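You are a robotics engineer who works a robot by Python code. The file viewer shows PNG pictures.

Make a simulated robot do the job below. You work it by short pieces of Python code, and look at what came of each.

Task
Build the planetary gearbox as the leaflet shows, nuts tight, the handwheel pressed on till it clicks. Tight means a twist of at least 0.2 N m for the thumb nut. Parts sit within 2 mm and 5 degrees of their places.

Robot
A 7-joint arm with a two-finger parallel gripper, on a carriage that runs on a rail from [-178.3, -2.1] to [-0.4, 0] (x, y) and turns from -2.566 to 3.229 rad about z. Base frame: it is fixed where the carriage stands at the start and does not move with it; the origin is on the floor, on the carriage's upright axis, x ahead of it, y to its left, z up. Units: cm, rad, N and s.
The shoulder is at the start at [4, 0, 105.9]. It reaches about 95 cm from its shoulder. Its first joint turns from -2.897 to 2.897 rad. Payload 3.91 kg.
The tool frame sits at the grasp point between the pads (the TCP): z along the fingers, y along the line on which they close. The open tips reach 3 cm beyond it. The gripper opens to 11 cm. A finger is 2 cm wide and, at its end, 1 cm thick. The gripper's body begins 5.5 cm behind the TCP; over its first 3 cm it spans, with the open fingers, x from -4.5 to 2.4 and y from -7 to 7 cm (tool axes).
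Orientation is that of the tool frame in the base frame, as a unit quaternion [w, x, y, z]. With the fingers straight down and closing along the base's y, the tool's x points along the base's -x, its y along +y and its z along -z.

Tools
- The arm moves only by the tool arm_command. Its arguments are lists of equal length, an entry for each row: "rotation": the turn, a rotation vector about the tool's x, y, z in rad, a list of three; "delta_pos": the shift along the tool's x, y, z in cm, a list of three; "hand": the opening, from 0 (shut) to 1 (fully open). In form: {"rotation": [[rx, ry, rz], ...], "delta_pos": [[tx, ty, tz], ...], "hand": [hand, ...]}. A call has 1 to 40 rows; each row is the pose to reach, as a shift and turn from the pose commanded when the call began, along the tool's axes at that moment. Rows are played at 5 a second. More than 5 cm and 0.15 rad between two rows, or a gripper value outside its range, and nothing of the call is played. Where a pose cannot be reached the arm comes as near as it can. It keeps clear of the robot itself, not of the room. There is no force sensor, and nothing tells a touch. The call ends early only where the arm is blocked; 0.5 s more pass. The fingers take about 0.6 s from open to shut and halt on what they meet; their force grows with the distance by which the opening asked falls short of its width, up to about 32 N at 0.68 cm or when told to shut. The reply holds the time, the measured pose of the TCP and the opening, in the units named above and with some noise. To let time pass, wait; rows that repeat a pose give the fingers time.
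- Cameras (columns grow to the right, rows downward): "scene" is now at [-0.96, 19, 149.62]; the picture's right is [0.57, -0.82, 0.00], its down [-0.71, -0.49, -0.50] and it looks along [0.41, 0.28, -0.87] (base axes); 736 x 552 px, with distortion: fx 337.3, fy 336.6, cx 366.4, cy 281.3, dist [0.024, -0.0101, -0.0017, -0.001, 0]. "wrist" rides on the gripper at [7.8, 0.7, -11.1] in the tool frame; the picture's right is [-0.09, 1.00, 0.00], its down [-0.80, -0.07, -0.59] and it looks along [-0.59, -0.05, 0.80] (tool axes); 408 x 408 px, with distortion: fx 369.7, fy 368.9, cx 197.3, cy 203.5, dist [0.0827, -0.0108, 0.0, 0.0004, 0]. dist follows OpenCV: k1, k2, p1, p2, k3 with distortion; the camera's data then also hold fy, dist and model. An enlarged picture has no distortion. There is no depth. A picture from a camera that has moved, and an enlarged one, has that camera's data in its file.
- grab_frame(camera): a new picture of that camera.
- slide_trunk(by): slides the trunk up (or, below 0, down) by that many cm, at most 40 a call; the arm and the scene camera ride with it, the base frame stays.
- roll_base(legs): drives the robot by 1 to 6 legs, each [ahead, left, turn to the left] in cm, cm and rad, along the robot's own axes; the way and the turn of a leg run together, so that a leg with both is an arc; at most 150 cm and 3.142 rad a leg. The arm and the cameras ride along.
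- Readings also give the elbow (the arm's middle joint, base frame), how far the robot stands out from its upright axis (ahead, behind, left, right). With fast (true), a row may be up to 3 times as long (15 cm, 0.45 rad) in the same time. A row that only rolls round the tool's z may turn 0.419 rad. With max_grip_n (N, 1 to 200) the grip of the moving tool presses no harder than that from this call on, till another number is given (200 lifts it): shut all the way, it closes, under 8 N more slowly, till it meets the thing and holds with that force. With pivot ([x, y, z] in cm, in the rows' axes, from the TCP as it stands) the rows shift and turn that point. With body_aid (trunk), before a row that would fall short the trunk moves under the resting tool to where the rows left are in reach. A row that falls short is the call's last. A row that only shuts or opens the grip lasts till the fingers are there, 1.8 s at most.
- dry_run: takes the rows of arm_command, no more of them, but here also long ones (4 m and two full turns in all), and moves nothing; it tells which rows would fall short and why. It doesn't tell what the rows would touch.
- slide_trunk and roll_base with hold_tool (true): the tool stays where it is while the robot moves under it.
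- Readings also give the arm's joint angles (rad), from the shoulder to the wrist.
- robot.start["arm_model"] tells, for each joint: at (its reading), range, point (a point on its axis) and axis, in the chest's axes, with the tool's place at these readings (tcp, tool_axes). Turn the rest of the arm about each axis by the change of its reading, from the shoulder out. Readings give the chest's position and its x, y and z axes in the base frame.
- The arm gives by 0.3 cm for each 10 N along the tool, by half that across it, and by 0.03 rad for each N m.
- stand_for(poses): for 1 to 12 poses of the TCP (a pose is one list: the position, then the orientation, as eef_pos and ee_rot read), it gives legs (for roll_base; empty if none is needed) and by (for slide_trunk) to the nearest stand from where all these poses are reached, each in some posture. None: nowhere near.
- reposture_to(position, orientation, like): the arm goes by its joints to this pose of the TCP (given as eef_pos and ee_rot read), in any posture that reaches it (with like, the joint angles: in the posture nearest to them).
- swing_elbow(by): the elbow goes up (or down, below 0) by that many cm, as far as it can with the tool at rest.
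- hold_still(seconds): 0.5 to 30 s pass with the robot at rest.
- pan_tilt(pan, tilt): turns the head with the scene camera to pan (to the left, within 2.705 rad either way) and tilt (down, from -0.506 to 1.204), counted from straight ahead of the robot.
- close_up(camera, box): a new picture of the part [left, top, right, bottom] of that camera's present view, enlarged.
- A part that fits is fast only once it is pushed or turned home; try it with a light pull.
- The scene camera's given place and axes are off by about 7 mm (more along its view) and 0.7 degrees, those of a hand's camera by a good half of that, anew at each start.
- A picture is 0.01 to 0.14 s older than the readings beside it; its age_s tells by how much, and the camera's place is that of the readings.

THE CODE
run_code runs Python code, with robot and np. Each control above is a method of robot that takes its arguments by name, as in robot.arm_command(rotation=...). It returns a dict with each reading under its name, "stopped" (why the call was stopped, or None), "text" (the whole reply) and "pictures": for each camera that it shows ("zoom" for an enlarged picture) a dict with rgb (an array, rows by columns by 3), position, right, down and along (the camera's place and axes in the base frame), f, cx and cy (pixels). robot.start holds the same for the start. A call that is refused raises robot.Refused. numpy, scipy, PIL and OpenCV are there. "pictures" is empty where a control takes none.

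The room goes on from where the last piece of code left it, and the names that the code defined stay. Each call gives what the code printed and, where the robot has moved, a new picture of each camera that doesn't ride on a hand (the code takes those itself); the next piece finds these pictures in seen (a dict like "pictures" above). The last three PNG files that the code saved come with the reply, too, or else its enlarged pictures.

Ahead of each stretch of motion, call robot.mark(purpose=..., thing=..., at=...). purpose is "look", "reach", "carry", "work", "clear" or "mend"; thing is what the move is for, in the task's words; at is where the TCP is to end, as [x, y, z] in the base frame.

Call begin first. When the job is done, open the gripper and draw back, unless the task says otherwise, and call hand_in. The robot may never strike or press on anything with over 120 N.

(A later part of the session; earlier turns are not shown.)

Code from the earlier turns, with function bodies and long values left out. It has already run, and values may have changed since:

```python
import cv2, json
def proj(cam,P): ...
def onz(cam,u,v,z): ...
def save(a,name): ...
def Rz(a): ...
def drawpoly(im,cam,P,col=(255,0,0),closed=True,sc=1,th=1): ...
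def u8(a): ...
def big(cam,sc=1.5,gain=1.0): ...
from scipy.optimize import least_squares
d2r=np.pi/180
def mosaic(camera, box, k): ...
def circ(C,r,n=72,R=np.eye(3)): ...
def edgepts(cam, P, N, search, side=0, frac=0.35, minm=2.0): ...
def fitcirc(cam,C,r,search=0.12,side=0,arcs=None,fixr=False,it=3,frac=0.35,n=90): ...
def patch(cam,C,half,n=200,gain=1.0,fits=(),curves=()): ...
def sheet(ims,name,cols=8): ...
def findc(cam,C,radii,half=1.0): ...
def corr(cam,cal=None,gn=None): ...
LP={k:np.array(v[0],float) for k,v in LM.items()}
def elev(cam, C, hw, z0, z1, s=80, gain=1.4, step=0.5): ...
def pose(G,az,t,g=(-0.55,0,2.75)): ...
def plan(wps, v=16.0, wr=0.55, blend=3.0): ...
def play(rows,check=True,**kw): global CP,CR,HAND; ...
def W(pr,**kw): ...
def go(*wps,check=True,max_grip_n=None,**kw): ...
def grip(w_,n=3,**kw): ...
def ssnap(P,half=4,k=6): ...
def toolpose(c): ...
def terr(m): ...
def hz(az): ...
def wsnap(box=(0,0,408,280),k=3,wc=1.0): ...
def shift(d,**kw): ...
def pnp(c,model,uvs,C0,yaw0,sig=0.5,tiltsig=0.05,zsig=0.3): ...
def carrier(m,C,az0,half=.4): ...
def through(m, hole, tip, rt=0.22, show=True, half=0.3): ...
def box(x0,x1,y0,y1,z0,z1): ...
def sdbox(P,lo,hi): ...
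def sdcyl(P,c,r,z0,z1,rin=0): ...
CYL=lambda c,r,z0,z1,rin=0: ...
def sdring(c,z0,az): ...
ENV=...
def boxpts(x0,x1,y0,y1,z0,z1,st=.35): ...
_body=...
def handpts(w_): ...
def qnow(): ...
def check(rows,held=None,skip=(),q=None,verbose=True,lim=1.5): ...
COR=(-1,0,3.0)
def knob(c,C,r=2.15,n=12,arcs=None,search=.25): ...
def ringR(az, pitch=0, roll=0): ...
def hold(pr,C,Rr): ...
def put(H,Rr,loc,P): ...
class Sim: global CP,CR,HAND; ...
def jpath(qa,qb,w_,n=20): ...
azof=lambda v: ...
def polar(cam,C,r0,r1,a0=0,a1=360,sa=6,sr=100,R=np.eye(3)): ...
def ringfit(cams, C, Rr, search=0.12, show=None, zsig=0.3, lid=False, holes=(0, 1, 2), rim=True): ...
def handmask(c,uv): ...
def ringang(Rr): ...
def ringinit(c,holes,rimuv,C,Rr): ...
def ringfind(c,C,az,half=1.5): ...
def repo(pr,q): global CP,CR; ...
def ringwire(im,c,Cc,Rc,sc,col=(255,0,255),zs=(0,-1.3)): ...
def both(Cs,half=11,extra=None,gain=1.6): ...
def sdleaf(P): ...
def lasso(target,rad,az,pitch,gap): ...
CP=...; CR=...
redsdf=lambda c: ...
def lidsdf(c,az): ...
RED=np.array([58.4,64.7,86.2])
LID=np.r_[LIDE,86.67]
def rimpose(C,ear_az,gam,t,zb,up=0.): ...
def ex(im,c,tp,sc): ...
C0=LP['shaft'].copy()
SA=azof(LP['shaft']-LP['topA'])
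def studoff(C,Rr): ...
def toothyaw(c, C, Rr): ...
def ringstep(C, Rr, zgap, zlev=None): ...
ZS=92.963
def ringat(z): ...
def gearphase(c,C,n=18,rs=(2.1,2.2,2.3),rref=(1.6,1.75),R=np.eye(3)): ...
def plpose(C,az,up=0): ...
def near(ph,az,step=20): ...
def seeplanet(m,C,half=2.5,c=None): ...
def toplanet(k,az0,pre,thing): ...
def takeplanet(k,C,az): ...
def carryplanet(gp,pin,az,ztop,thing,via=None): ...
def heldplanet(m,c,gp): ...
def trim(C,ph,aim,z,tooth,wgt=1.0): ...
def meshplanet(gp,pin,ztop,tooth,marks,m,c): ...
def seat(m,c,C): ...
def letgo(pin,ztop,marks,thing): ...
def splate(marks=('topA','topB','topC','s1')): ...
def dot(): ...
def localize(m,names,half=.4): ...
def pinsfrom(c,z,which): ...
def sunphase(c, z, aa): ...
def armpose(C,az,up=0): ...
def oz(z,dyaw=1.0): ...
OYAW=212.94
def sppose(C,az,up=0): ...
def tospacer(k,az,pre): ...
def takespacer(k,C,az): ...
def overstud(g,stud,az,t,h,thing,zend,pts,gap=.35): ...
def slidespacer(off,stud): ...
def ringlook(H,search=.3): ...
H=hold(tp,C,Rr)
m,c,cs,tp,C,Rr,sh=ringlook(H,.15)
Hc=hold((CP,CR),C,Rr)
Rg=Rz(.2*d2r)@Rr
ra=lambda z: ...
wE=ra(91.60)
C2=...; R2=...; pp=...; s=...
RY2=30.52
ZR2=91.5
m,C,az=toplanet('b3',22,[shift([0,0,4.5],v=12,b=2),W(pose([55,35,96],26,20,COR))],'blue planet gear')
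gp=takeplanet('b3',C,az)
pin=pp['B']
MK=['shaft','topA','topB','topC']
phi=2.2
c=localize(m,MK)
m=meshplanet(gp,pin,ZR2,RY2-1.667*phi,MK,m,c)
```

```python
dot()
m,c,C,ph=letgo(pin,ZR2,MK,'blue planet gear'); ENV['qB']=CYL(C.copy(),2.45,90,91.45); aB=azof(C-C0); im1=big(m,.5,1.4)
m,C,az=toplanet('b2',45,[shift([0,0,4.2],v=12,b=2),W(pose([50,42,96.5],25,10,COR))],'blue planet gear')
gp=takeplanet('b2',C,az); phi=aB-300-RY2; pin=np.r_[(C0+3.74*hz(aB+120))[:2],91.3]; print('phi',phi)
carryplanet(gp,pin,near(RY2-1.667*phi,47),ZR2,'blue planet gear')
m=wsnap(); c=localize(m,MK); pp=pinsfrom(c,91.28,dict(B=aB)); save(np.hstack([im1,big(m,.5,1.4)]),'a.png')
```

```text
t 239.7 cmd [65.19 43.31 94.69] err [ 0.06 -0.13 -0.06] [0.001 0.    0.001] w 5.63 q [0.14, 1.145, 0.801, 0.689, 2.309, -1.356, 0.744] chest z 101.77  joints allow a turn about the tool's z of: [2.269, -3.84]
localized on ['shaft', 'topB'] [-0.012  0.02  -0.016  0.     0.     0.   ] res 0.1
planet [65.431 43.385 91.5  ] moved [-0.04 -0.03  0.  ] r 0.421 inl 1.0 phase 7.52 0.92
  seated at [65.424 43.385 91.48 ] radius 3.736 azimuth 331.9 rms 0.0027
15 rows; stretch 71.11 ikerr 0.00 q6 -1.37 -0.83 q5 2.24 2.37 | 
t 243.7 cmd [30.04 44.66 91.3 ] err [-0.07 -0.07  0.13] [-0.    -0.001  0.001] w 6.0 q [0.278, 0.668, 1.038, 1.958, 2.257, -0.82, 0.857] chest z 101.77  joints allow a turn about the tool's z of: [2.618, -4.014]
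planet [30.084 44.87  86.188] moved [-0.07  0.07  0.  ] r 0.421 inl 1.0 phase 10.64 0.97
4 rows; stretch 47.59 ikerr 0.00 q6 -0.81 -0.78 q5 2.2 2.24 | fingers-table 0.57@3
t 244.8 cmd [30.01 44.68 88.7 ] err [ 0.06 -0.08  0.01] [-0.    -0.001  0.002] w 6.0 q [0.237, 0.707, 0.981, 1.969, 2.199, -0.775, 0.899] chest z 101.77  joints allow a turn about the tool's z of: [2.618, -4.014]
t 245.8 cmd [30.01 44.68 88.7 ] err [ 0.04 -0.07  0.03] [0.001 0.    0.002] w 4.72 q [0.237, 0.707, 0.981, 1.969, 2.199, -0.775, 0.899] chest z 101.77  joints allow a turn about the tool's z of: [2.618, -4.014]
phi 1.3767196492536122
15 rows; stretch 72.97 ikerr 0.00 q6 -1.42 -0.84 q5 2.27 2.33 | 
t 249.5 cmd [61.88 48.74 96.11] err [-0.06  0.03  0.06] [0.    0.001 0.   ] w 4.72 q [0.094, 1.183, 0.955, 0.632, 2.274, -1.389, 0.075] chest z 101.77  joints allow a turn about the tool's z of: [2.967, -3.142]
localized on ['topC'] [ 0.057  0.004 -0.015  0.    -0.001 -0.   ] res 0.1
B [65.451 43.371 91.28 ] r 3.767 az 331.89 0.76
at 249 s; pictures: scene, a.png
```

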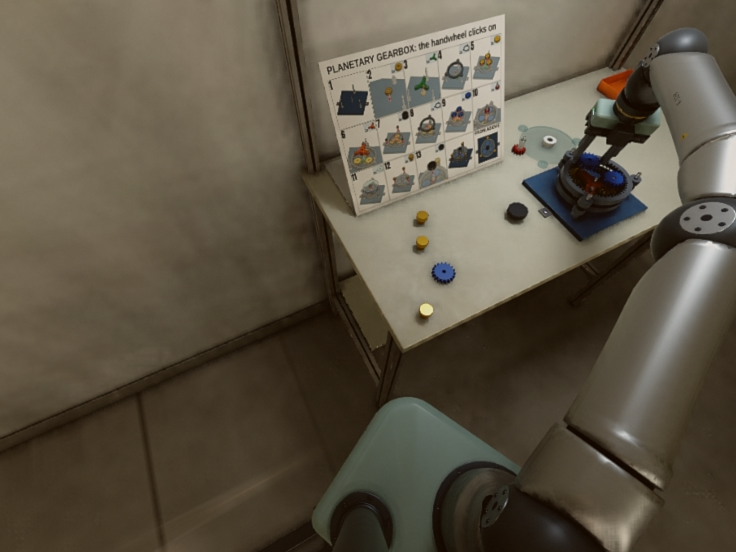

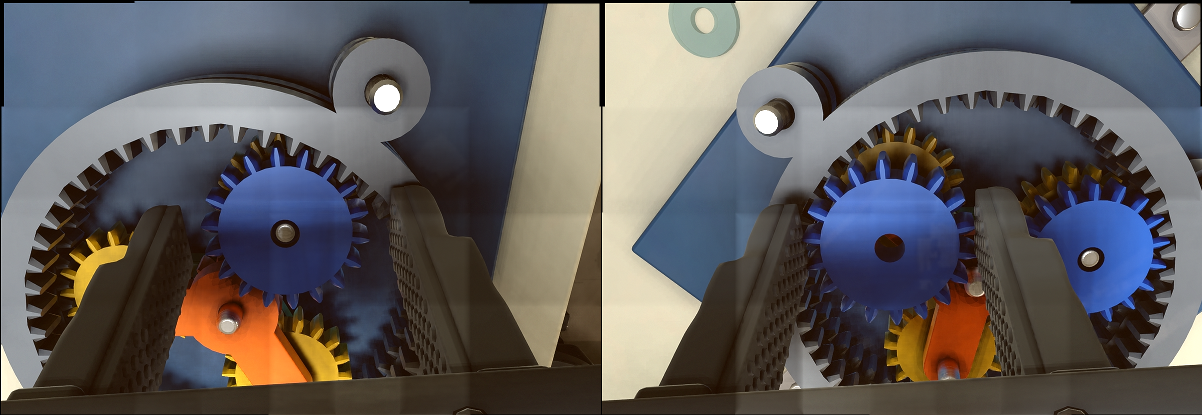

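```python
dot()
m=meshplanet(gp,pin,ZR2,RY2-1.667*phi,MK,m,c)
m,c,C,ph=letgo(pin,ZR2,MK,'blue planet gear'); im1=big(m,.5,1.4); save(im1,'a.png'); assert abs(C[2]-91.45)<.2
ENV['qC']=CYL(C.copy(),2.45,90,91.45); aC=azof(C-C0)
m,C,az=toplanet('b1',48,[shift([0,0,4.2],v=12,b=2),W(pose([48,46,96.5],48,10,COR))],'blue planet gear')
gp=takeplanet('b1',C,az); phi=aC-60-RY2; pin=np.r_[(C0+3.74*hz(aC+120))[:2],91.3]; print('phi',phi)
carryplanet(gp,pin,near(RY2-1.667*phi,30),ZR2,'blue planet gear')
m=wsnap(); c=localize(m,MK); pp=pinsfrom(c,91.28,dict(B=aC-120,C=aC)); save(np.hstack([im1,big(m,.5,1.4)]),'a.png')
```

```text
planet [61.902 48.814 93.62 ] moved [-0.08 -0.09  0.  ] r 0.423 inl 1.0 phase 8.27 0.88
  root 1.947 rms 0.003 in tool [-0.34  0.    2.44] [-0.25 -0.    2.5 ]
trim [ 0.072 -0.002 -0.77 ] 0
t 250.4 cmd [61.95 48.74 95.34] err [-0.01  0.01 -0.06] [0.001 0.004 0.002] w 4.72 q [0.101, 1.19, 0.953, 0.644, 2.271, -1.374, 0.08] chest z 101.77  joints allow a turn about the tool's z of: [2.967, -3.142]
localized on ['topC'] [-0.018  0.016  0.007  0.     0.    -0.   ] res 0.0
planet [61.953 48.806 92.768] moved [-0.08 -0.08  0.  ] r 0.423 inl 0.92 phase 8.27 0.88
  root 1.947 rms 0.0026 in tool [-0.34  0.    2.44] [-0.25 -0.    2.5 ]
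trim [ 0.038  0.005 -0.038] 0
trim [ 0.037  0.035 -0.618] 0
t 251.3 cmd [61.99 48.78 94.72] err [-0.07 -0.01 -0.11] [0.001 0.004 0.002] w 4.72 q [0.105, 1.194, 0.953, 0.654, 2.269, -1.361, 0.084] chest z 101.77  joints allow a turn about the tool's z of: [2.967, -3.142]
localized on ['topC'] [-0.015 -0.028  0.002 -0.     0.     0.   ] res 0.0
planet [61.969 48.818 92.174] moved [-0.08 -0.08  0.  ] r 0.423 inl 1.0 phase 8.04 0.85
  root 1.947 rms 0.0029 in tool [-0.34  0.    2.43] [-0.25 -0.    2.5 ]
in mesh: off pin [-0.02  -0.052] top above ring 0.73
t 252.3 cmd [61.99 48.78 94.72] err [-0.07 -0.01 -0.12] [0.001 0.004 0.002] w 5.66 q [0.105, 1.194, 0.953, 0.654, 2.269, -1.361, 0.084] chest z 101.77  joints allow a turn about the tool's z of: [2.967, -3.142]
localized on ['topC'] [-0.017 -0.03   0.003 -0.     0.     0.   ] res 0.0
planet [61.987 48.854 91.5  ] moved [-0.02 -0.03  0.  ] r 0.421 inl 1.0 phase 7.73 0.92
  seated at [61.985 48.852 91.492] radius 3.71 azimuth 92.22 rms 0.0025
17 rows; stretch 71.32 ikerr 0.00 q6 -1.38 -0.7 q5 2.29 2.45 | 
t 257.2 cmd [20.55 41.04 91.29] err [-0.04 -0.    0.02] [ 0.004  0.003 -0.003] w 6.03 q [0.243, 0.504, 1.094, 2.199, 2.286, -0.707, 1.089] chest z 101.82  joints allow a turn about the tool's z of: [2.269, -4.363]
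planet [20.674 41.151 86.184] moved [ 0.   -0.03  0.  ] r 0.419 inl 1.0 phase 8.76 0.97
4 rows; stretch 40.24 ikerr 0.00 q6 -0.7 -0.67 q5 2.2 2.26 | fingers-table 0.56@3
t 258.4 cmd [20.55 41.03 88.69] err [-0.05  0.08  0.06] [ 0.004  0.003 -0.002] w 6.03 q [0.175, 0.541, 1.012, 2.218, 2.204, -0.658, 1.164] chest z 101.82  joints allow a turn about the tool's z of: [2.269, -4.363]
t 259.3 cmd [20.55 41.03 88.69] err [-0.06  0.07  0.05] [ 0.004  0.003 -0.002] w 4.71 q [0.175, 0.541, 1.012, 2.22, 2.203, -0.658, 1.164] chest z 101.82  joints allow a turn about the tool's z of: [2.269, -4.363]
phi 1.6956149015725508
17 rows; stretch 67.19 ikerr 0.00 q6 -1.24 -0.73 q5 2.31 2.4 | 
t 263.3 cmd [58.8  43.06 96.11] err [ 0.1  -0.03  0.08] [-0.006 -0.     0.005] w 4.71 q [0.281, 0.976, 0.892, 1.103, 2.327, -1.211, 0.557] chest z 101.82  joints allow a turn about the tool's z of: [2.618, -3.665]
localized on ['shaft', 'topA'] [-0.008  0.009 -0.001  0.     0.    -0.   ] res 0.1
C [61.946 48.86  91.28 ] r 3.719 az 92.81 0.99
at 263 s; pictures: scene, a.png
```

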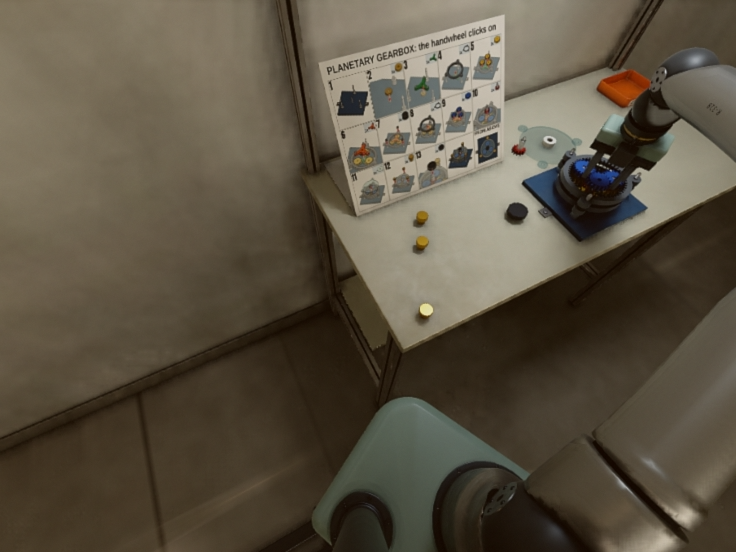

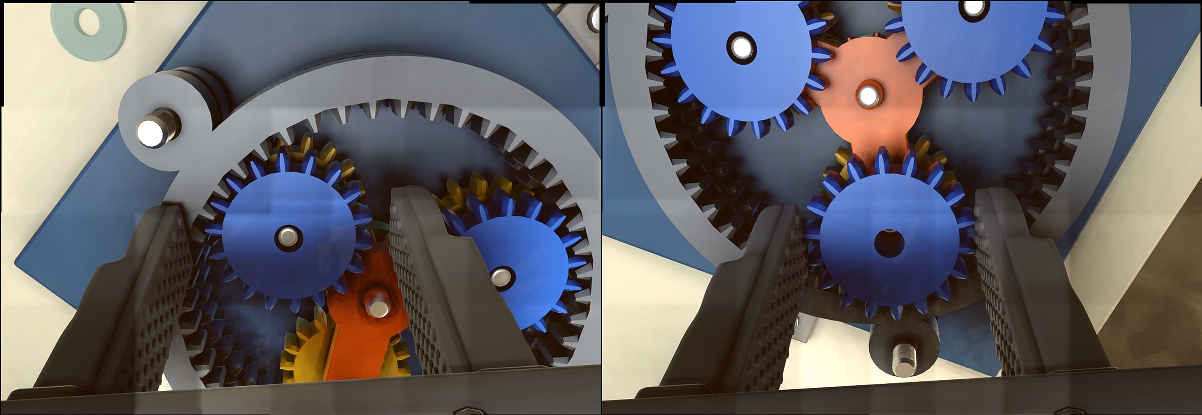

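```python
dot()
pB=onz(c,(974-601)/.5,7/.5,91.28); pC=pp['C']; pin=pC+Rz(-60*d2r)@(pB-pC); phi=azof(pin-C0)-180-RY2; print(pin,np.linalg.norm(pB-pC),phi,np.hypot(*(pin-C0)[:2]))
m=meshplanet(gp,pin,ZR2,RY2-1.667*phi,MK,m,c)
m,c,C,ph=letgo(pin,ZR2,MK,'blue planet gear'); ENV['qA']=CYL(C.copy(),2.45,90,91.45)
sg=sunphase(c,91.46,(212.6,332.6,92.6))
s=ssnap(np.array([63,63,86.]),11); cs=corr(s); save(np.hstack([big(m,550/830,1.4)[:545],big(s,1,1.5)[:545]]),'a.png')
```

```text
[58.8881862  43.16030334 91.28      ] 6.468203879192435 0.9699868421130695 3.799916425036138
planet [59.075 43.142 93.651] moved [0.02 0.01 0.  ] r 0.423 inl 0.98 phase 8.17 0.92
  root 1.946 rms 0.003 in tool [-0.2   0.    2.47] [-0.25 -0.    2.5 ]
trim [-0.12   0.036 -0.793] 0.74
t 264.2 cmd [58.68 43.1  95.32] err [-0.02  0.02 -0.03] [-0.003  0.    -0.002] w 4.71 q [0.283, 0.981, 0.89, 1.121, 2.321, -1.194, 0.56] chest z 101.82  joints allow a turn about the tool's z of: [2.618, -3.665]
localized on ['shaft'] [ 0.003  0.033 -0.     0.    -0.    -0.   ] res 0.0
planet [58.869 43.227 92.783] moved [0.03 0.01 0.  ] r 0.423 inl 0.99 phase 8.66 0.92
  root 1.945 rms 0.0024 in tool [-0.2   0.01  2.47] [-0.25 -0.    2.5 ]
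trim [ 0.056 -0.041 -0.044] 0
trim [ 0.031 -0.056 -0.624] 0
t 265.0 cmd [58.71 43.04 94.69] err [0.12 0.04 0.07] [-0.003  0.    -0.002] w 4.71 q [0.284, 0.986, 0.887, 1.127, 2.318, -1.182, 0.562] chest z 101.82  joints allow a turn about the tool's z of: [2.618, -3.665]
localized on ['shaft'] [ 0.021 -0.042 -0.003 -0.001 -0.     0.   ] res 0.1
planet [58.968 43.131 92.204] moved [0.03 0.01 0.  ] r 0.424 inl 1.0 phase 8.55 0.89
  root 1.946 rms 0.0028 in tool [-0.2   0.    2.47] [-0.25 -0.    2.5 ]
in mesh: off pin [ 0.095 -0.024] top above ring 0.75
t 266.2 cmd [58.71 43.04 94.69] err [0.11 0.04 0.09] [-0.003  0.    -0.002] w 5.63 q [0.284, 0.986, 0.887, 1.127, 2.318, -1.182, 0.562] chest z 101.82  joints allow a turn about the tool's z of: [2.618, -3.665]
localized on ['shaft'] [ 0.016 -0.04  -0.003 -0.001 -0.     0.   ] res 0.1
planet [59.    43.144 91.5  ] moved [ 0.11 -0.02  0.  ] r 0.419 inl 1.0 phase 8.59 0.97
  seated at [58.983 43.138 91.449] radius 3.731 azimuth 212.54 rms 0.0023
planet az 212.56 r 3.727 phase 8.6 0.97 sun gap at 8.5
Traceback (most recent call last):
  File "code101", line 6, in <module>
    sg=sunphase(c,91.46,(212.6,332.6,92.6))
  File "code87", line 7, in sunphase
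    P=np.r_[(C0+3.75*hz(a_))[:2],z]; F=fitcirc(c,findc(c,P,[1.94],.25),1.94,.06,side=-1,fixr=True); ph,q=gearphase(c,F['C']); al=azof(F['C']-C0)
                                       ~~~~~~~^^^^^^^^^^^^^^^^^^^^^^^^^^^^^^^^^^^^^^^^^^^^^^^^^^^^
  File "code17", line 30, in fitcirc
    d=edgepts(cam,C+r*N,N,search if k==0 else max(search/(1+k),3*ps),side,frac); m=np.isfinite(d)
  File "code17", line 13, in edgepts
    ps=pxsize(cam,P.mean(0))/2; s=np.arange(-search-4*ps,search+4*ps,ps)
                                  ~~~~~~~~~^^^^^^^^^^^^^^^^^^^^^^^^^^^^^
ValueError: arange: cannot compute length
at 266 s; pictures: scene, a.png
```

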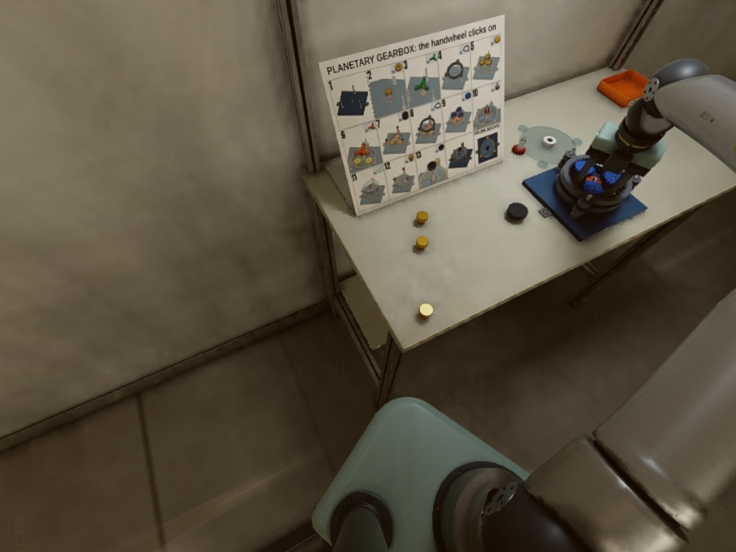

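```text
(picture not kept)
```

```python
dot()
def sunphase(c,z,aa):
    out=[]
    for a_ in aa:
        P=np.r_[(C0+3.74*hz(a_))[:2],z]; Q=findc(c,P,[1.94],.25); F=fitcirc(c,P if Q is None else Q,1.94,.09,side=-1,fixr=True); ph,q=gearphase(c,F['C']); al=azof(F['C']-C0)
        dl=(ph-(al+180)+10)%20-10; g=al-dl*18/12; out.append(g%30); print('planet az',round(al,2),'r',np.hypot(*(F['C']-C0)[:2]).round(3),'phase',round(ph,2),round(q,2),'sun gap at',round(g%30,2))
    return out
sg=sunphase(c,91.46,(212.6,332.6,92.6))
s=ssnap(np.array([63,63,86.]),11); cs=corr(s)
F=fitcirc(cs,findc(cs,LID,[1.55,.72],1.0),.72,.08,side=1); print('lid hub',F['C'],F['r'],F['inl']); LID=F['C']
Ft=fitcirc(cs,findc(cs,np.r_[RED[:2],86.2],[1.18],1.0),1.18,.1,side=-1); print('red',Ft['C'],Ft['r'],Ft['inl'],gearphase(cs,Ft['C'],12,(1.3,1.4,1.5),(.95,1.05)))
im=elev(cs,Ft['C'],2.2,84,91,70)
save(np.hstack([cv2.resize(big(m,1,1.4),(710,490),interpolation=cv2.INTER_AREA),patch(cs,Ft['C'],2.2,490,1.5,[Ft]),im]),'a.png')
```

```text
planet az 212.56 r 3.727 phase 8.6 0.97 sun gap at 8.5
planet az 331.9 r 3.702 phase 6.43 0.97 sun gap at 10.11
planet az 92.53 r 3.692 phase 7.85 0.97 sun gap at 9.55
lid hub [67.42640346 63.40822099 86.67      ] 0.7312319112101255 1.0
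red [59.03544384 65.43389792 86.2       ] 1.1395785736687833 0.37777777777777777 (np.float64(26.769475929420068), np.float64(0.03276350842541371))
at 266 s; pictures: a.png
```

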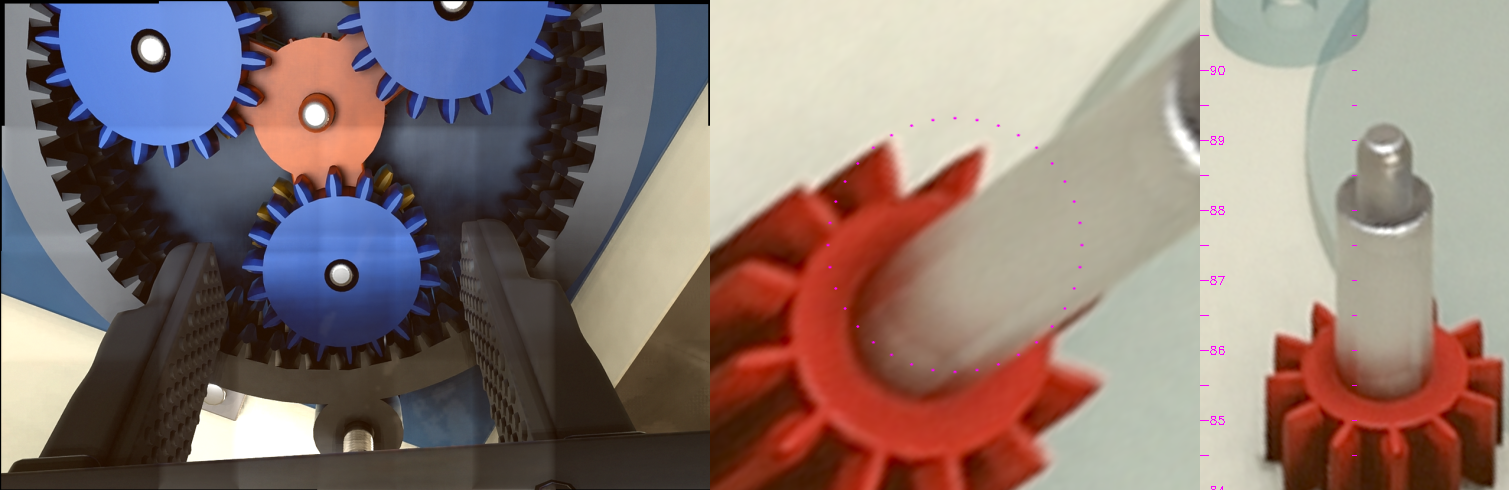

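```python
dot(); RED=np.array([58.77,64.71,86.22]); ENV['red']=redsdf(RED.copy()); ENV['lid']=lidsdf(LID.copy(),228.7); SG=np.mean(sg); TRD=30
def redpose(C,az,up=0): return pose(np.r_[(C-.3*hz(az))[:2],87.35+up],az,TRD,COR)
robot.mark(purpose='reach',thing='red sun gear',at=redpose(RED,48)[0].tolist())
rows=plan([shift([0,0,4.0],v=12,b=2),W(redpose(RED-[1,3,0],46,8.0),w=3.0),W(redpose(RED,48,3.2),v=9)],blend=3); check(rows[2:],lim=2.0); play(rows)
m=wsnap(); terr(m); c=corr(m)
def seered(c,C,half=1.5):
    Q=findc(c,C+[0,0,2.33],[.68,.39,.22],half); Ft=fitcirc(c,Q,.68,.07,side=0); Ftip=fitcirc(c,np.r_[Ft['C'][:2],C[2]+3.25],.22,.08,side=-1)
    P=np.r_[Ft['C'][:2],C[2]]; ph,q=gearphase(c,P,12,(1.3,1.4,1.5),(.95,1.05))
    a=(ph+15+np.arange(12)[:,None]*30+np.array([-3,0,3])).ravel()*d2r; N=np.c_[np.cos(a),np.sin(a),0*a]; d=edgepts(c,P+1.19*N,N,.13,-1); k=np.isfinite(d)&~handmask(c,proj(c,P+1.19*N))
    A=np.c_[N[:,:2],a*0+1][k]; x=least_squares(lambda x:A@x-d[k],np.zeros(3),loss='cauchy',f_scale=.008); P=P+np.r_[x.x[:2],0]; ph,q=gearphase(c,P,12,(1.3,1.4,1.5),(.95,1.05))
    print('red gear',P.round(3),'root',(1.19+x.x[2]).round(3),k.sum(),'shoulder',Ft['C'].round(3),round(Ft['r'],3),'tip',Ftip['C'].round(3),'tooth at',round(ph,2),round(q,2)); return P,ph,Ft,Ftip
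P,ph,Ft,Ftip=seered(c,RED); save(patch(c,P,2.5,420,1.4,[Ft,Ftip],[circ(P,1.19,24),np.array([P+1.6*hz(ph+30*i) for i in range(12)])]),'a.png')
```

```text
10 rows; stretch 73.08 ikerr 0.00 q6 -1.22 -0.97 q5 2.15 2.32 | fingers-red 1.34@9
t 269.1 cmd [58.15 64.02 93.65] err [-0.13  0.19  0.04] [-0.001  0.     0.002] w 2.99 q [-0.119, 1.262, 0.915, 0.585, 2.142, -0.998, 0.286] chest z 101.82  joints allow a turn about the tool's z of: [2.793, -3.316]
track err at tips [-0.09   0.14  -0.044] [-0.0018  0.0009  0.0022]
red gear [58.81 64.74 86.22] root 1.128 36 shoulder [58.812 64.74  88.55 ] 0.632 tip [58.814 64.737 89.47 ] tooth at 11.75 0.92
at 269 s; pictures: scene, a.png
```

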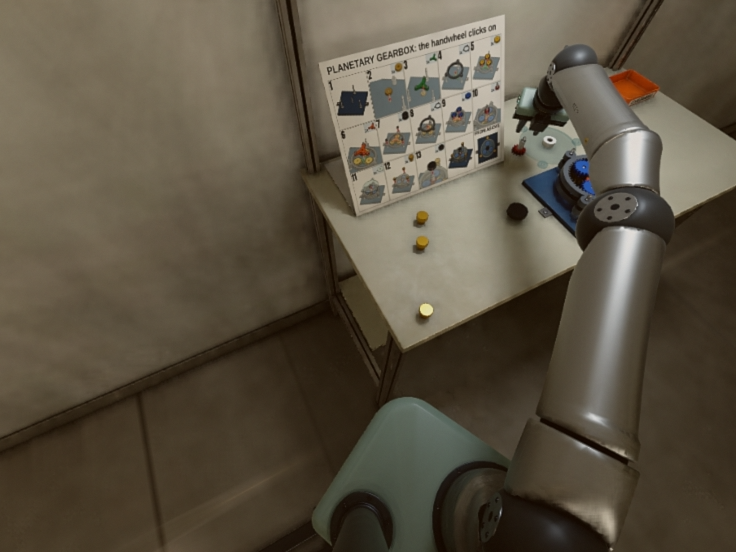

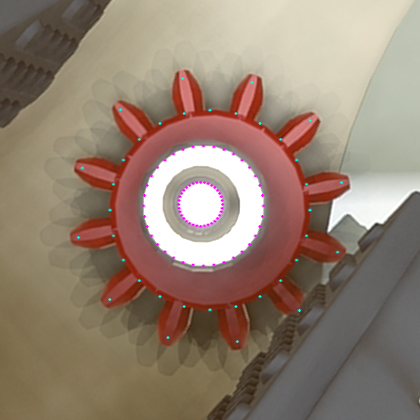

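```python
import inspect
m=wsnap(); c=corr(m); P,ph,Ft,Ftip=seered(c,RED)
Cg=np.r_[(0.5*(P+RED))[:2],86.22]; print(Cg)
assert np.linalg.norm(P-RED)<0.3
pr=redpose(Cg,48); robot.mark(purpose='reach',thing='red sun gear',at=pr[0].tolist())
rows=plan([W(pr,v=6)]); check(rows); play(rows); grip(0,4)
m=wsnap(); c=corr(m); P2,ph2,Ft,Ftip=seered(c,RED); terr(m)
save(big(m,.67,1.4),'a.png')
```

```text
red gear [58.81 64.74 86.22] root 1.128 36 shoulder [58.812 64.74  88.55 ] 0.632 tip [58.814 64.737 89.47 ] tooth at 11.75 0.92
[58.78976517 64.72489994 86.22      ]
3 rows; stretch 72.96 ikerr 0.00 q6 -0.98 -0.94 q5 2.13 2.14 | fingers-red 0.80@2
t 270.1 cmd [58.16 64.03 90.45] err [-0.19  0.05 -0.04] [ 0.001 -0.001  0.003] w 2.99 q [-0.099, 1.283, 0.901, 0.641, 2.121, -0.939, 0.325] chest z 101.82  joints allow a turn about the tool's z of: [2.793, -3.316]
t 271.2 cmd [58.16 64.03 90.45] err [-0.19  0.05 -0.04] [ 0.001 -0.001  0.003] w 1.26 q [-0.099, 1.283, 0.901, 0.642, 2.121, -0.939, 0.325] chest z 101.82  joints allow a turn about the tool's z of: [2.793, -3.316]
red gear [58.747 64.819 86.22 ] root 1.123 13 shoulder [58.732 64.835 88.55 ] 0.628 tip [58.73  64.836 89.47 ] tooth at 10.71 0.45
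track err at tips [-0.113  0.046 -0.056] [-0.0004  0.0001  0.0007]
at 271 s; pictures: scene, a.png
```

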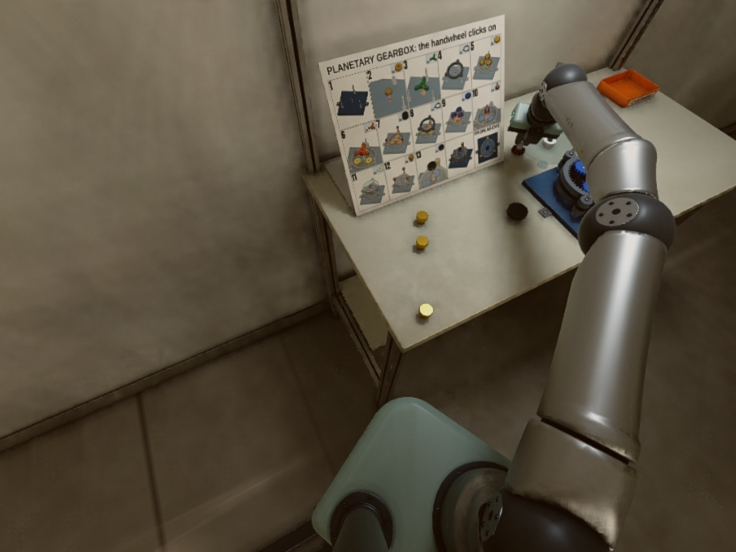

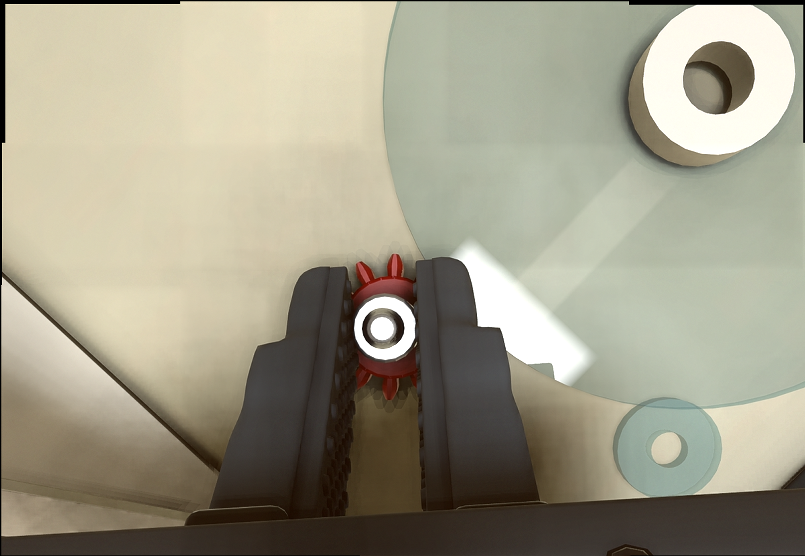

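```python
tp=toolpose(c); PR0=np.r_[(P2*.3+.7*np.r_[Ft['C'][:2],86.22])[:2],86.22]
# tooth phase from the visible teeth
pol,ok=polar(c,PR0,0.9,1.8,0,360,3,100); save(u8(pol*1.5),'p.png')
HR=hold(tp,PR0,Rz(11.5*d2r)); print(HR[0])
tgt=lambda z,d=(0,0,0),ph=24.4-30:put(HR,Rz(ph*d2r),(0,0,0),np.r_[C0[:2],z+1.22]+np.array(d))
pr=tgt(91.85); print(pr[0],azof(pr[1][:,0]))
robot.mark(purpose='carry',thing='red sun gear',at=tgt(90.2)[0].tolist())
pts=np.vstack([circ(PR0-[0,0,1.22],1.7,16),circ(PR0,1.7,16)]); held=(pts-tp[0])@tp[1]
mid=put(HR,Rz(3*d2r),(0,0,0),[60.3,55.5,94.6+1.22]); up=put(HR,Rz(9*d2r),(0,0,0),[58.6,63,91+1.22])
rows=plan([shift((0,0,2.5),v=10,b=1.5),W(up,b=3),W(mid,b=3),W(tgt(94.3),b=1.5),W(pr,v=4)]); check(rows[1:],held,skip=('red',))
```

```text
[-1.20411821  0.00381712  4.12297711]
[61.25371633 44.62637874 97.2430631 ] 30.94459786999968
12 rows; stretch 72.79 ikerr 0.00 q6 -0.99 -0.8 q5 2.13 2.16 | held-qC 0.40@11, held-qB 0.40@11, held-qA 0.40@11, held-studC 1.42@4, held-shaft 1.45@11
at 271 s; pictures: p.png
```

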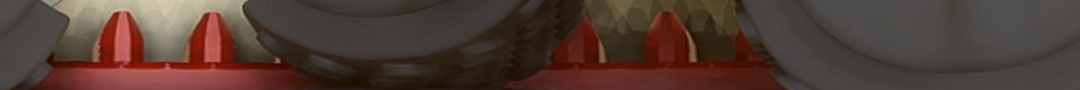

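```python
play(rows)
def redlook():
    m=wsnap(); c=localize(m,['topB','topC','topA']); tp=toolpose(c); terr(m)
    P=tp[0]+tp[1]@HR[0]; R=tp[1]@HR[1]
    print('red top by hold',P.round(3),'minus C0',(P-C0)[:2].round(3),'tooth',azof(R[:,0])%30,'axis',R[:,2].round(4))
    Ft=fitcirc(c,P+R@[0,0,2.33],.632,.07,side=0); print('shoulder',Ft['C'].round(3),Ft['r'].round(3),'pred',(P+R@[0,0,2.33]).round(3))
    return m,c,tp,P,R
m,c,tp,P,R=redlook(); pins=pinsfrom(c,91.3,dict(A=212.5,B=332.5,C=92.5))
im=big(m,1,1.4)
for k in 'ABC': drawpoly(im,c,circ(LP['top'+k],.3),(255,0,255))
save(im,'a.png')
```

```text
t 274.2 cmd [61.25 44.63 97.24] err [ 0.01 -0.06 -0.07] [-0.003 -0.002 -0.   ] w 1.26 q [0.34, 0.878, 0.859, 1.332, 2.114, -0.796, 0.719] chest z 101.82  joints allow a turn about the tool's z of: [2.618, -3.84]
localized on ['topB', 'topC'] [-0.005  0.039  0.018  0.001  0.    -0.   ] res 0.1
track err at tips [-0.013  0.053 -0.053] [ 0.0006 -0.0038  0.0028]
red top by hold [62.122 45.198 93.015] minus C0 [-0.006  0.053] tooth 24.5589503063826 axis [-0.0038 -0.0006  1.    ]
shoulder [62.116 45.208 95.345] 0.632 pred [62.114 45.197 95.345]
A [58.946 43.146 91.3  ] r 3.758 az 212.13 0.9
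B [65.42  43.399 91.3  ] r 3.726 az 332.06 0.98
C [61.972 48.873 91.3  ] r 3.732 az 92.41 0.87
at 274 s; pictures: scene, a.png
```

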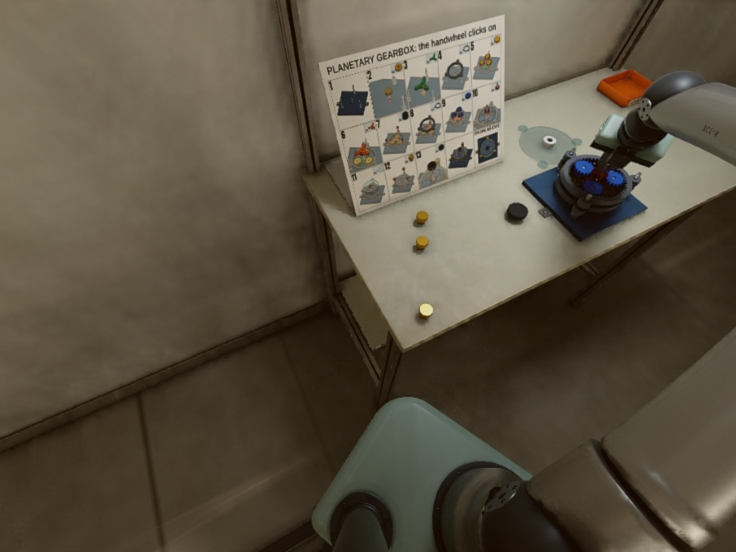

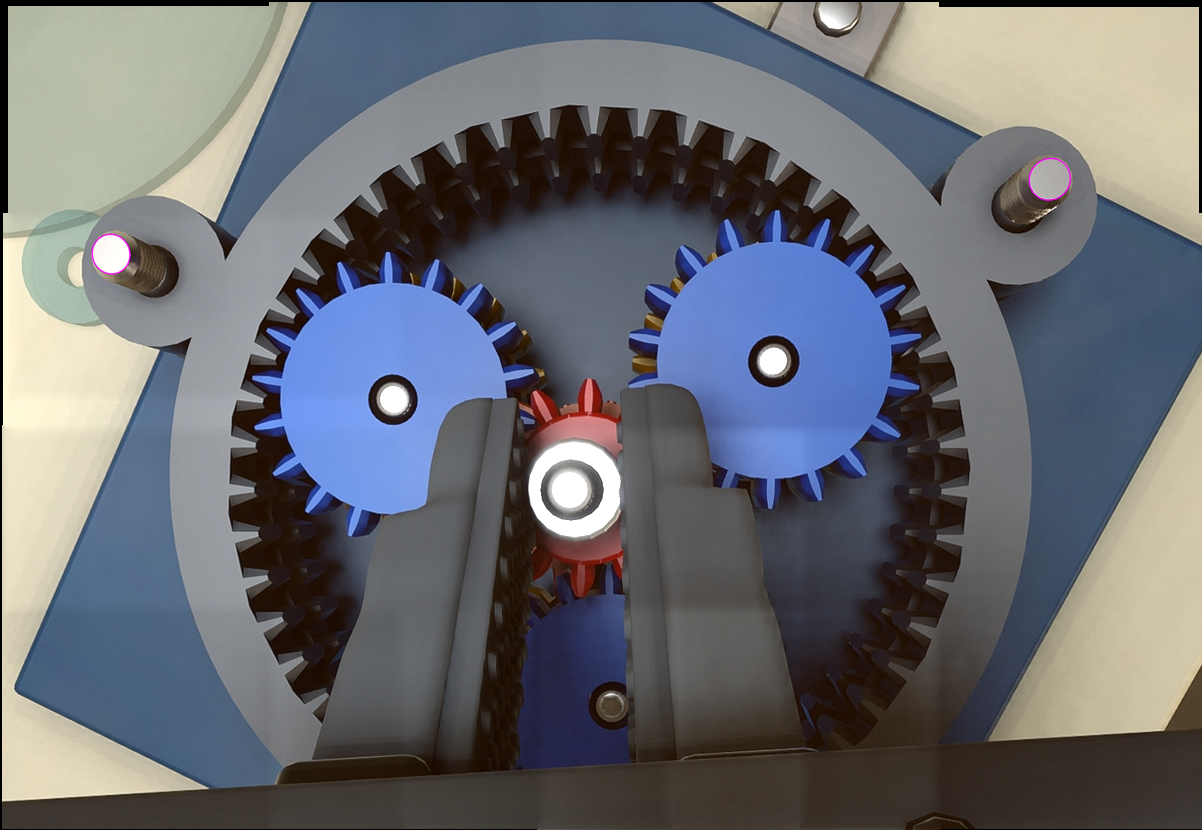

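```python
g=sunphase(c,91.46,[332.1,92.4])
Hd=hold(tp,P,R)
d=np.r_[-(P-C0)[:2]+[0,-0.008],0]
robot.mark(purpose='carry',thing='red sun gear',at=(CP+d+[0,0,-1.6]).tolist())
go(shift(d+[0,0,-0.25],v=2))
m,c,tp,P,R=redlook()
```

```text
planet az 331.87 r 3.702 phase 6.43 0.97 sun gap at 10.02
planet az 92.52 r 3.699 phase 7.82 0.97 sun gap at 9.58
t 274.8 cmd [61.26 44.57 96.99] err [0.03 0.08 0.06] [-0.001 -0.004  0.   ] w 1.26 q [0.34, 0.88, 0.857, 1.333, 2.112, -0.791, 0.721] chest z 101.82  joints allow a turn about the tool's z of: [2.618, -3.84]
localized on ['topB', 'topC'] [-0.019  0.029 -0.036  0.     0.    -0.   ] res 0.1
track err at tips [-0.01   0.098 -0.021] [-0.0008 -0.0053  0.0023]
red top by hold [62.135 45.18  92.798] minus C0 [0.006 0.035] tooth 24.532183706204478 axis [-0.0053  0.0008  1.    ]
shoulder [62.125 45.193 95.128] 0.632 pred [62.122 45.182 95.128]
at 275 s; pictures: scene, 1492_zoom.png, 1493_zoom.png, 1494_zoom.png
```

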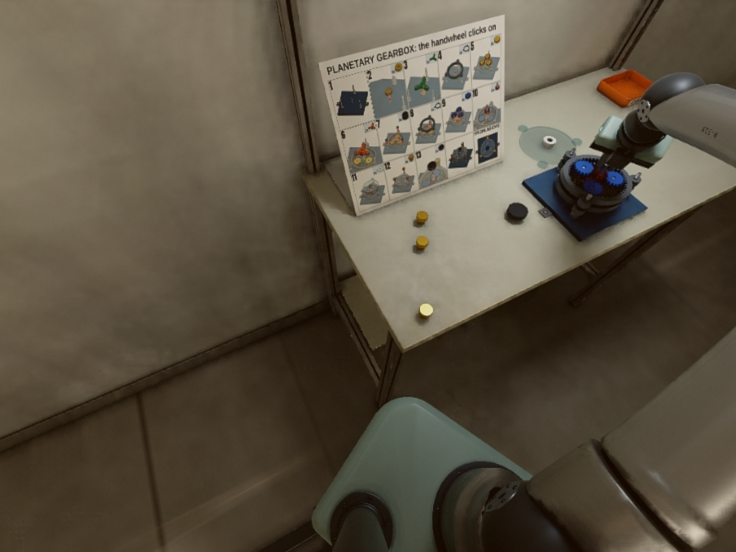

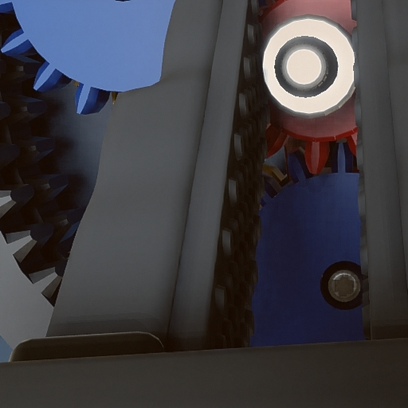

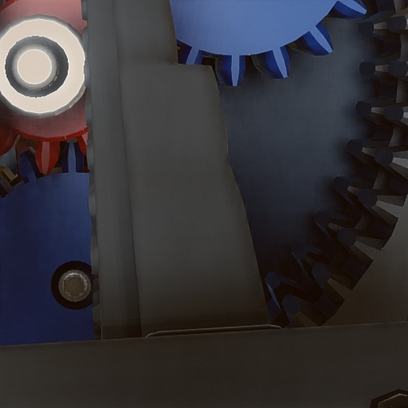

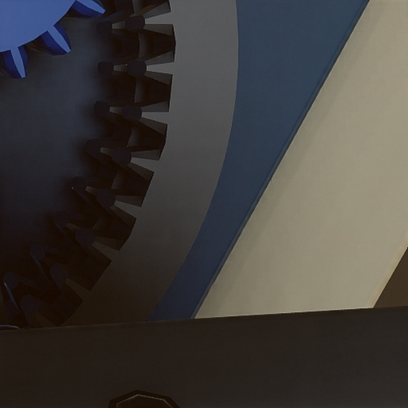

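```python
dot()
robot.mark(purpose='carry',thing='red sun gear',at=(CP+[0,-.035,-1.36]).tolist())
go(shift([-0.003,-0.035,-0.15],v=1.5,b=0.05),shift([-0.003,-0.035,-0.8],v=1.5))
m,c,tp,P,R=redlook(); save(big(m,.67,1.4),'a.png')
```

```text
t 275.7 cmd [61.26 44.53 96.19] err [-0.06  0.02 -0.04] [ 0.001 -0.004  0.003] w 1.26 q [0.339, 0.885, 0.848, 1.346, 2.101, -0.775, 0.735] chest z 101.82  joints allow a turn about the tool's z of: [2.618, -3.84]
localized on ['topB', 'topC'] [-0.026  0.066  0.003  0.001  0.     0.001] res 0.1
track err at tips [-0.047  0.104 -0.043] [-0.0007 -0.0031  0.0028]
red top by hold [62.091 45.151 91.976] minus C0 [-0.038  0.006] tooth 24.56174246926912 axis [-0.0031  0.0007  1.    ]
shoulder [62.086 45.163 94.306] 0.632 pred [62.084 45.152 94.306]
at 276 s; pictures: scene, a.png
```

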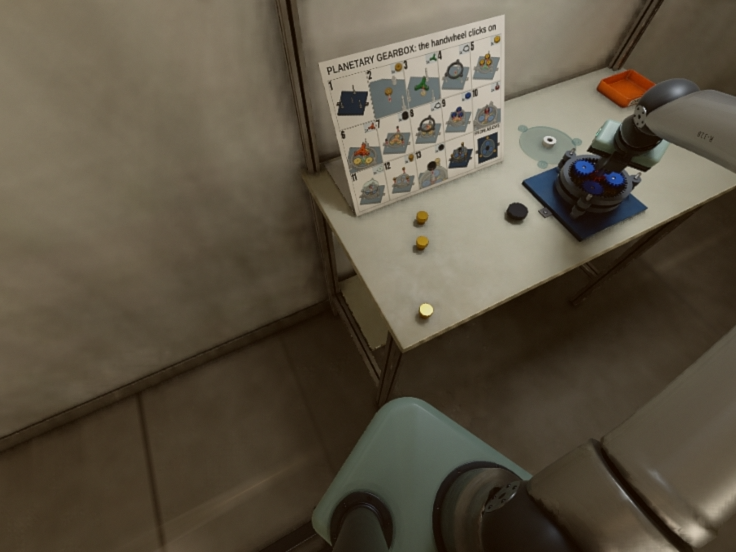

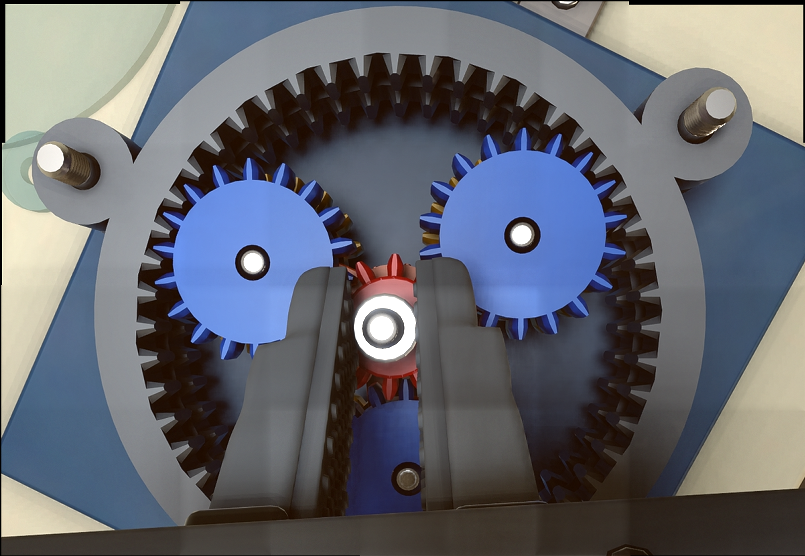

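```python
dot()
go(shift([0.025,0,-0.55],v=1.5))
m,c,tp,P,R=redlook(); save(big(m,.67,1.4),'a.png')
# lid in the scene camera
s=ssnap(np.array([67.43,63.41,85.4]),10); cs=corr(s); SL=s
im=big(s,1,1.3); drawpoly(im,cs,circ(np.array([67.43,63.41,86.67]),1.55),(255,0,255)); save(im,'b.png')
```

```text
t 276.4 cmd [61.28 44.53 95.64] err [0.02 0.09 0.14] [ 0.001 -0.004  0.003] w 1.26 q [0.335, 0.89, 0.841, 1.349, 2.094, -0.768, 0.742] chest z 101.82  joints allow a turn about the tool's z of: [2.618, -3.84]
localized on ['topB', 'topC'] [-0.018  0.016  0.005  0.001  0.    -0.001] res 0.2
track err at tips [-0.069  0.112  0.013] [ 0.0013 -0.0032  0.0033]
red top by hold [62.094 45.162 91.482] minus C0 [-0.034  0.017] tooth 24.58654543097174 axis [-0.0032 -0.0013  1.    ]
shoulder [62.09  45.17  93.812] 0.632 pred [62.087 45.159 93.812]
at 276 s; pictures: scene, a.png, b.png
```

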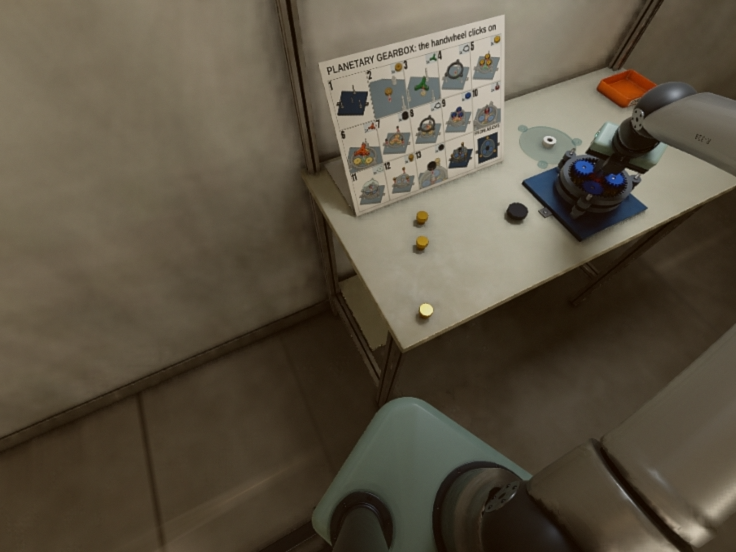

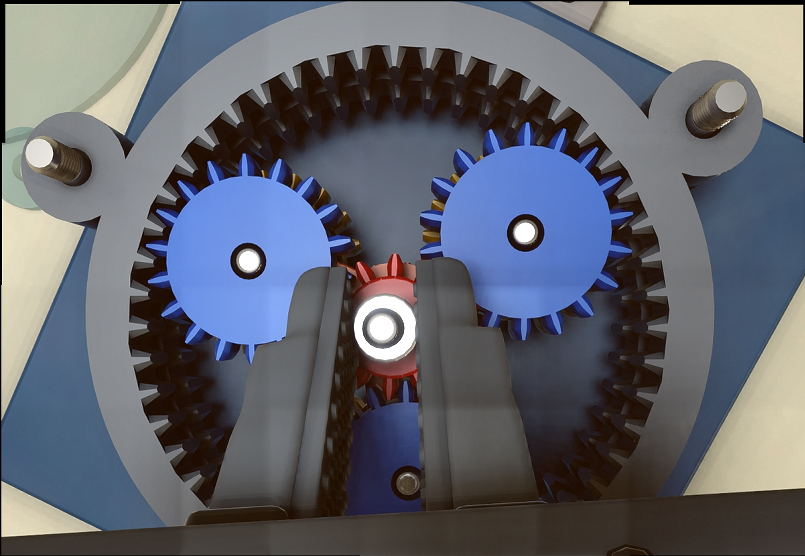

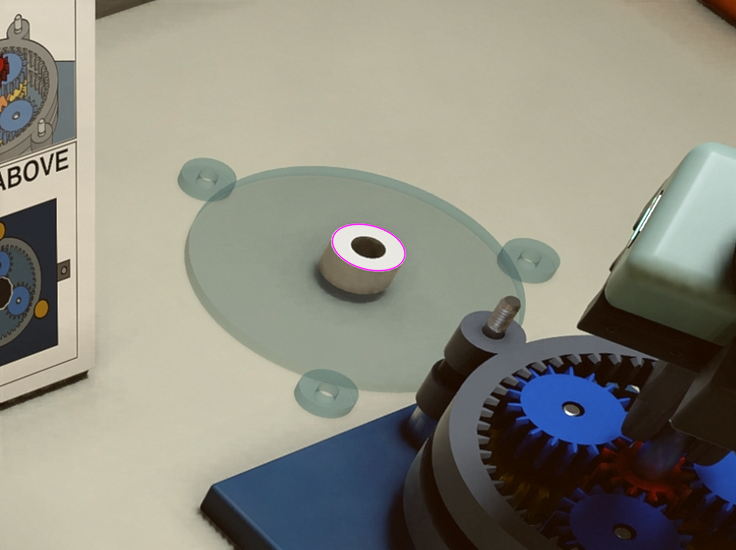

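```python
print(_body.shape); 
for z in np.unique(_body[:,2].round(1)):
    b=_body[np.abs(_body[:,2]-z)<.051]; print(z,len(b),b[:,0].min().round(1),b[:,0].max().round(1),b[:,1].min().round(1),b[:,1].max().round(1))
F=fitcirc(cs,np.array([67.43,63.41,86.67]),1.55,.2,side=-1); print(F['C'],F['r'],F['inl']); LID=F['C'].copy()
ims=[];E=[]
for a in (228.7,348.7,108.7):
    Pq=np.r_[(LID+8.29*hz(a))[:2],85.42]; Q=findc(cs,Pq,[1.24,.42],.5); Fe=fitcirc(cs,Q,1.24,.1,side=0,fixr=True); print(Fe['C'].round(2),azof(Fe['C']-LID).round(2),np.hypot(*(Fe['C']-LID)[:2]).round(2),Fe['inl']); ims.append(patch(cs,Pq,2,300,1.5,[Fe]))
sheet(ims,'a.png')
```

```text
(3376, 3)
-23.0 40 -4.4 4.4 -4.4 4.4
-22.4 40 -4.4 4.4 -4.4 4.4
-21.8 40 -4.4 4.4 -4.4 4.4
-21.2 40 -4.4 4.4 -4.4 4.4
-20.6 40 -4.4 4.4 -4.4 4.4
-20.0 40 -4.4 4.4 -4.4 4.4
-19.4 40 -4.4 4.4 -4.4 4.4
-18.8 40 -4.4 4.4 -4.4 4.4
-18.2 40 -4.4 4.4 -4.4 4.4
-17.6 40 -4.0 4.0 -4.0 4.0
-17.0 40 -4.0 4.0 -4.0 4.0
-16.4 40 -4.0 4.0 -4.0 4.0
-15.8 40 -4.0 4.0 -4.0 4.0
-15.2 40 -4.0 4.0 -4.0 4.0
-15.0 56 5.5 10.5 -2.5 3.5
-14.6 40 -4.0 4.0 -4.0 4.0
-14.1 26 5.5 10.5 -2.5 3.5
-14.0 40 -4.0 4.0 -4.0 4.0
-13.4 40 -4.0 4.0 -4.0 4.0
-13.2 26 5.5 10.5 -2.5 3.5
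-12.8 40 -4.0 4.0 -4.0 4.0
-12.2 66 -4.0 10.5 -4.0 4.0
-11.6 40 -4.0 4.0 -4.0 4.0
-11.3 26 5.5 10.5 -2.5 3.5
-11.0 40 -4.0 4.0 -4.0 4.0
-10.4 66 -4.0 10.5 -4.0 4.0
-10.2 70 -4.5 -2.4 -1.7 1.7
-10.0 434 -2.4 2.4 -5.4 5.4
-9.8 30 -4.5 -2.4 -1.7 1.7
-9.6 86 -2.4 2.4 -5.4 5.4
-9.5 86 -4.5 10.5 -2.5 3.5
-9.2 86 -2.4 2.4 -5.4 5.4
-9.1 30 -4.5 -2.4 -1.7 1.7
-8.9 86 -2.4 2.4 -5.4 5.4
-8.8 30 -4.5 -2.4 -1.7 1.7
-8.5 86 -2.4 2.4 -5.4 5.4
-8.4 30 -4.5 -2.4 -1.7 1.7
-8.1 116 -4.5 2.4 -5.4 5.4
-7.8 86 -2.4 2.4 -5.4 5.4
-7.7 116 -4.5 2.4 -5.4 5.4
-7.4 116 -4.5 2.4 -5.4 5.4
-7.0 116 -4.5 2.4 -5.4 5.4
-6.7 30 -4.5 -2.4 -1.7 1.7
-6.6 86 -2.4 2.4 -5.4 5.4
-6.3 156 -4.5 2.4 -5.4 5.4
-6.2 86 -2.4 2.4 -5.4 5.4
-5.9 86 -2.4 2.4 -5.4 5.4
-5.5 434 -2.4 2.4 -5.4 5.4
[67.41584359 63.40902597 86.67      ] 1.6006991350126076 1.0
[62.52 56.88 85.42] 233.14 8.16 0.23333333333333334
[75.76 61.63 85.42] 347.94 8.54 0.18888888888888888
[65.22 71.13 85.42] 105.89 8.03 0.5888888888888889
at 276 s; pictures: a.png
```

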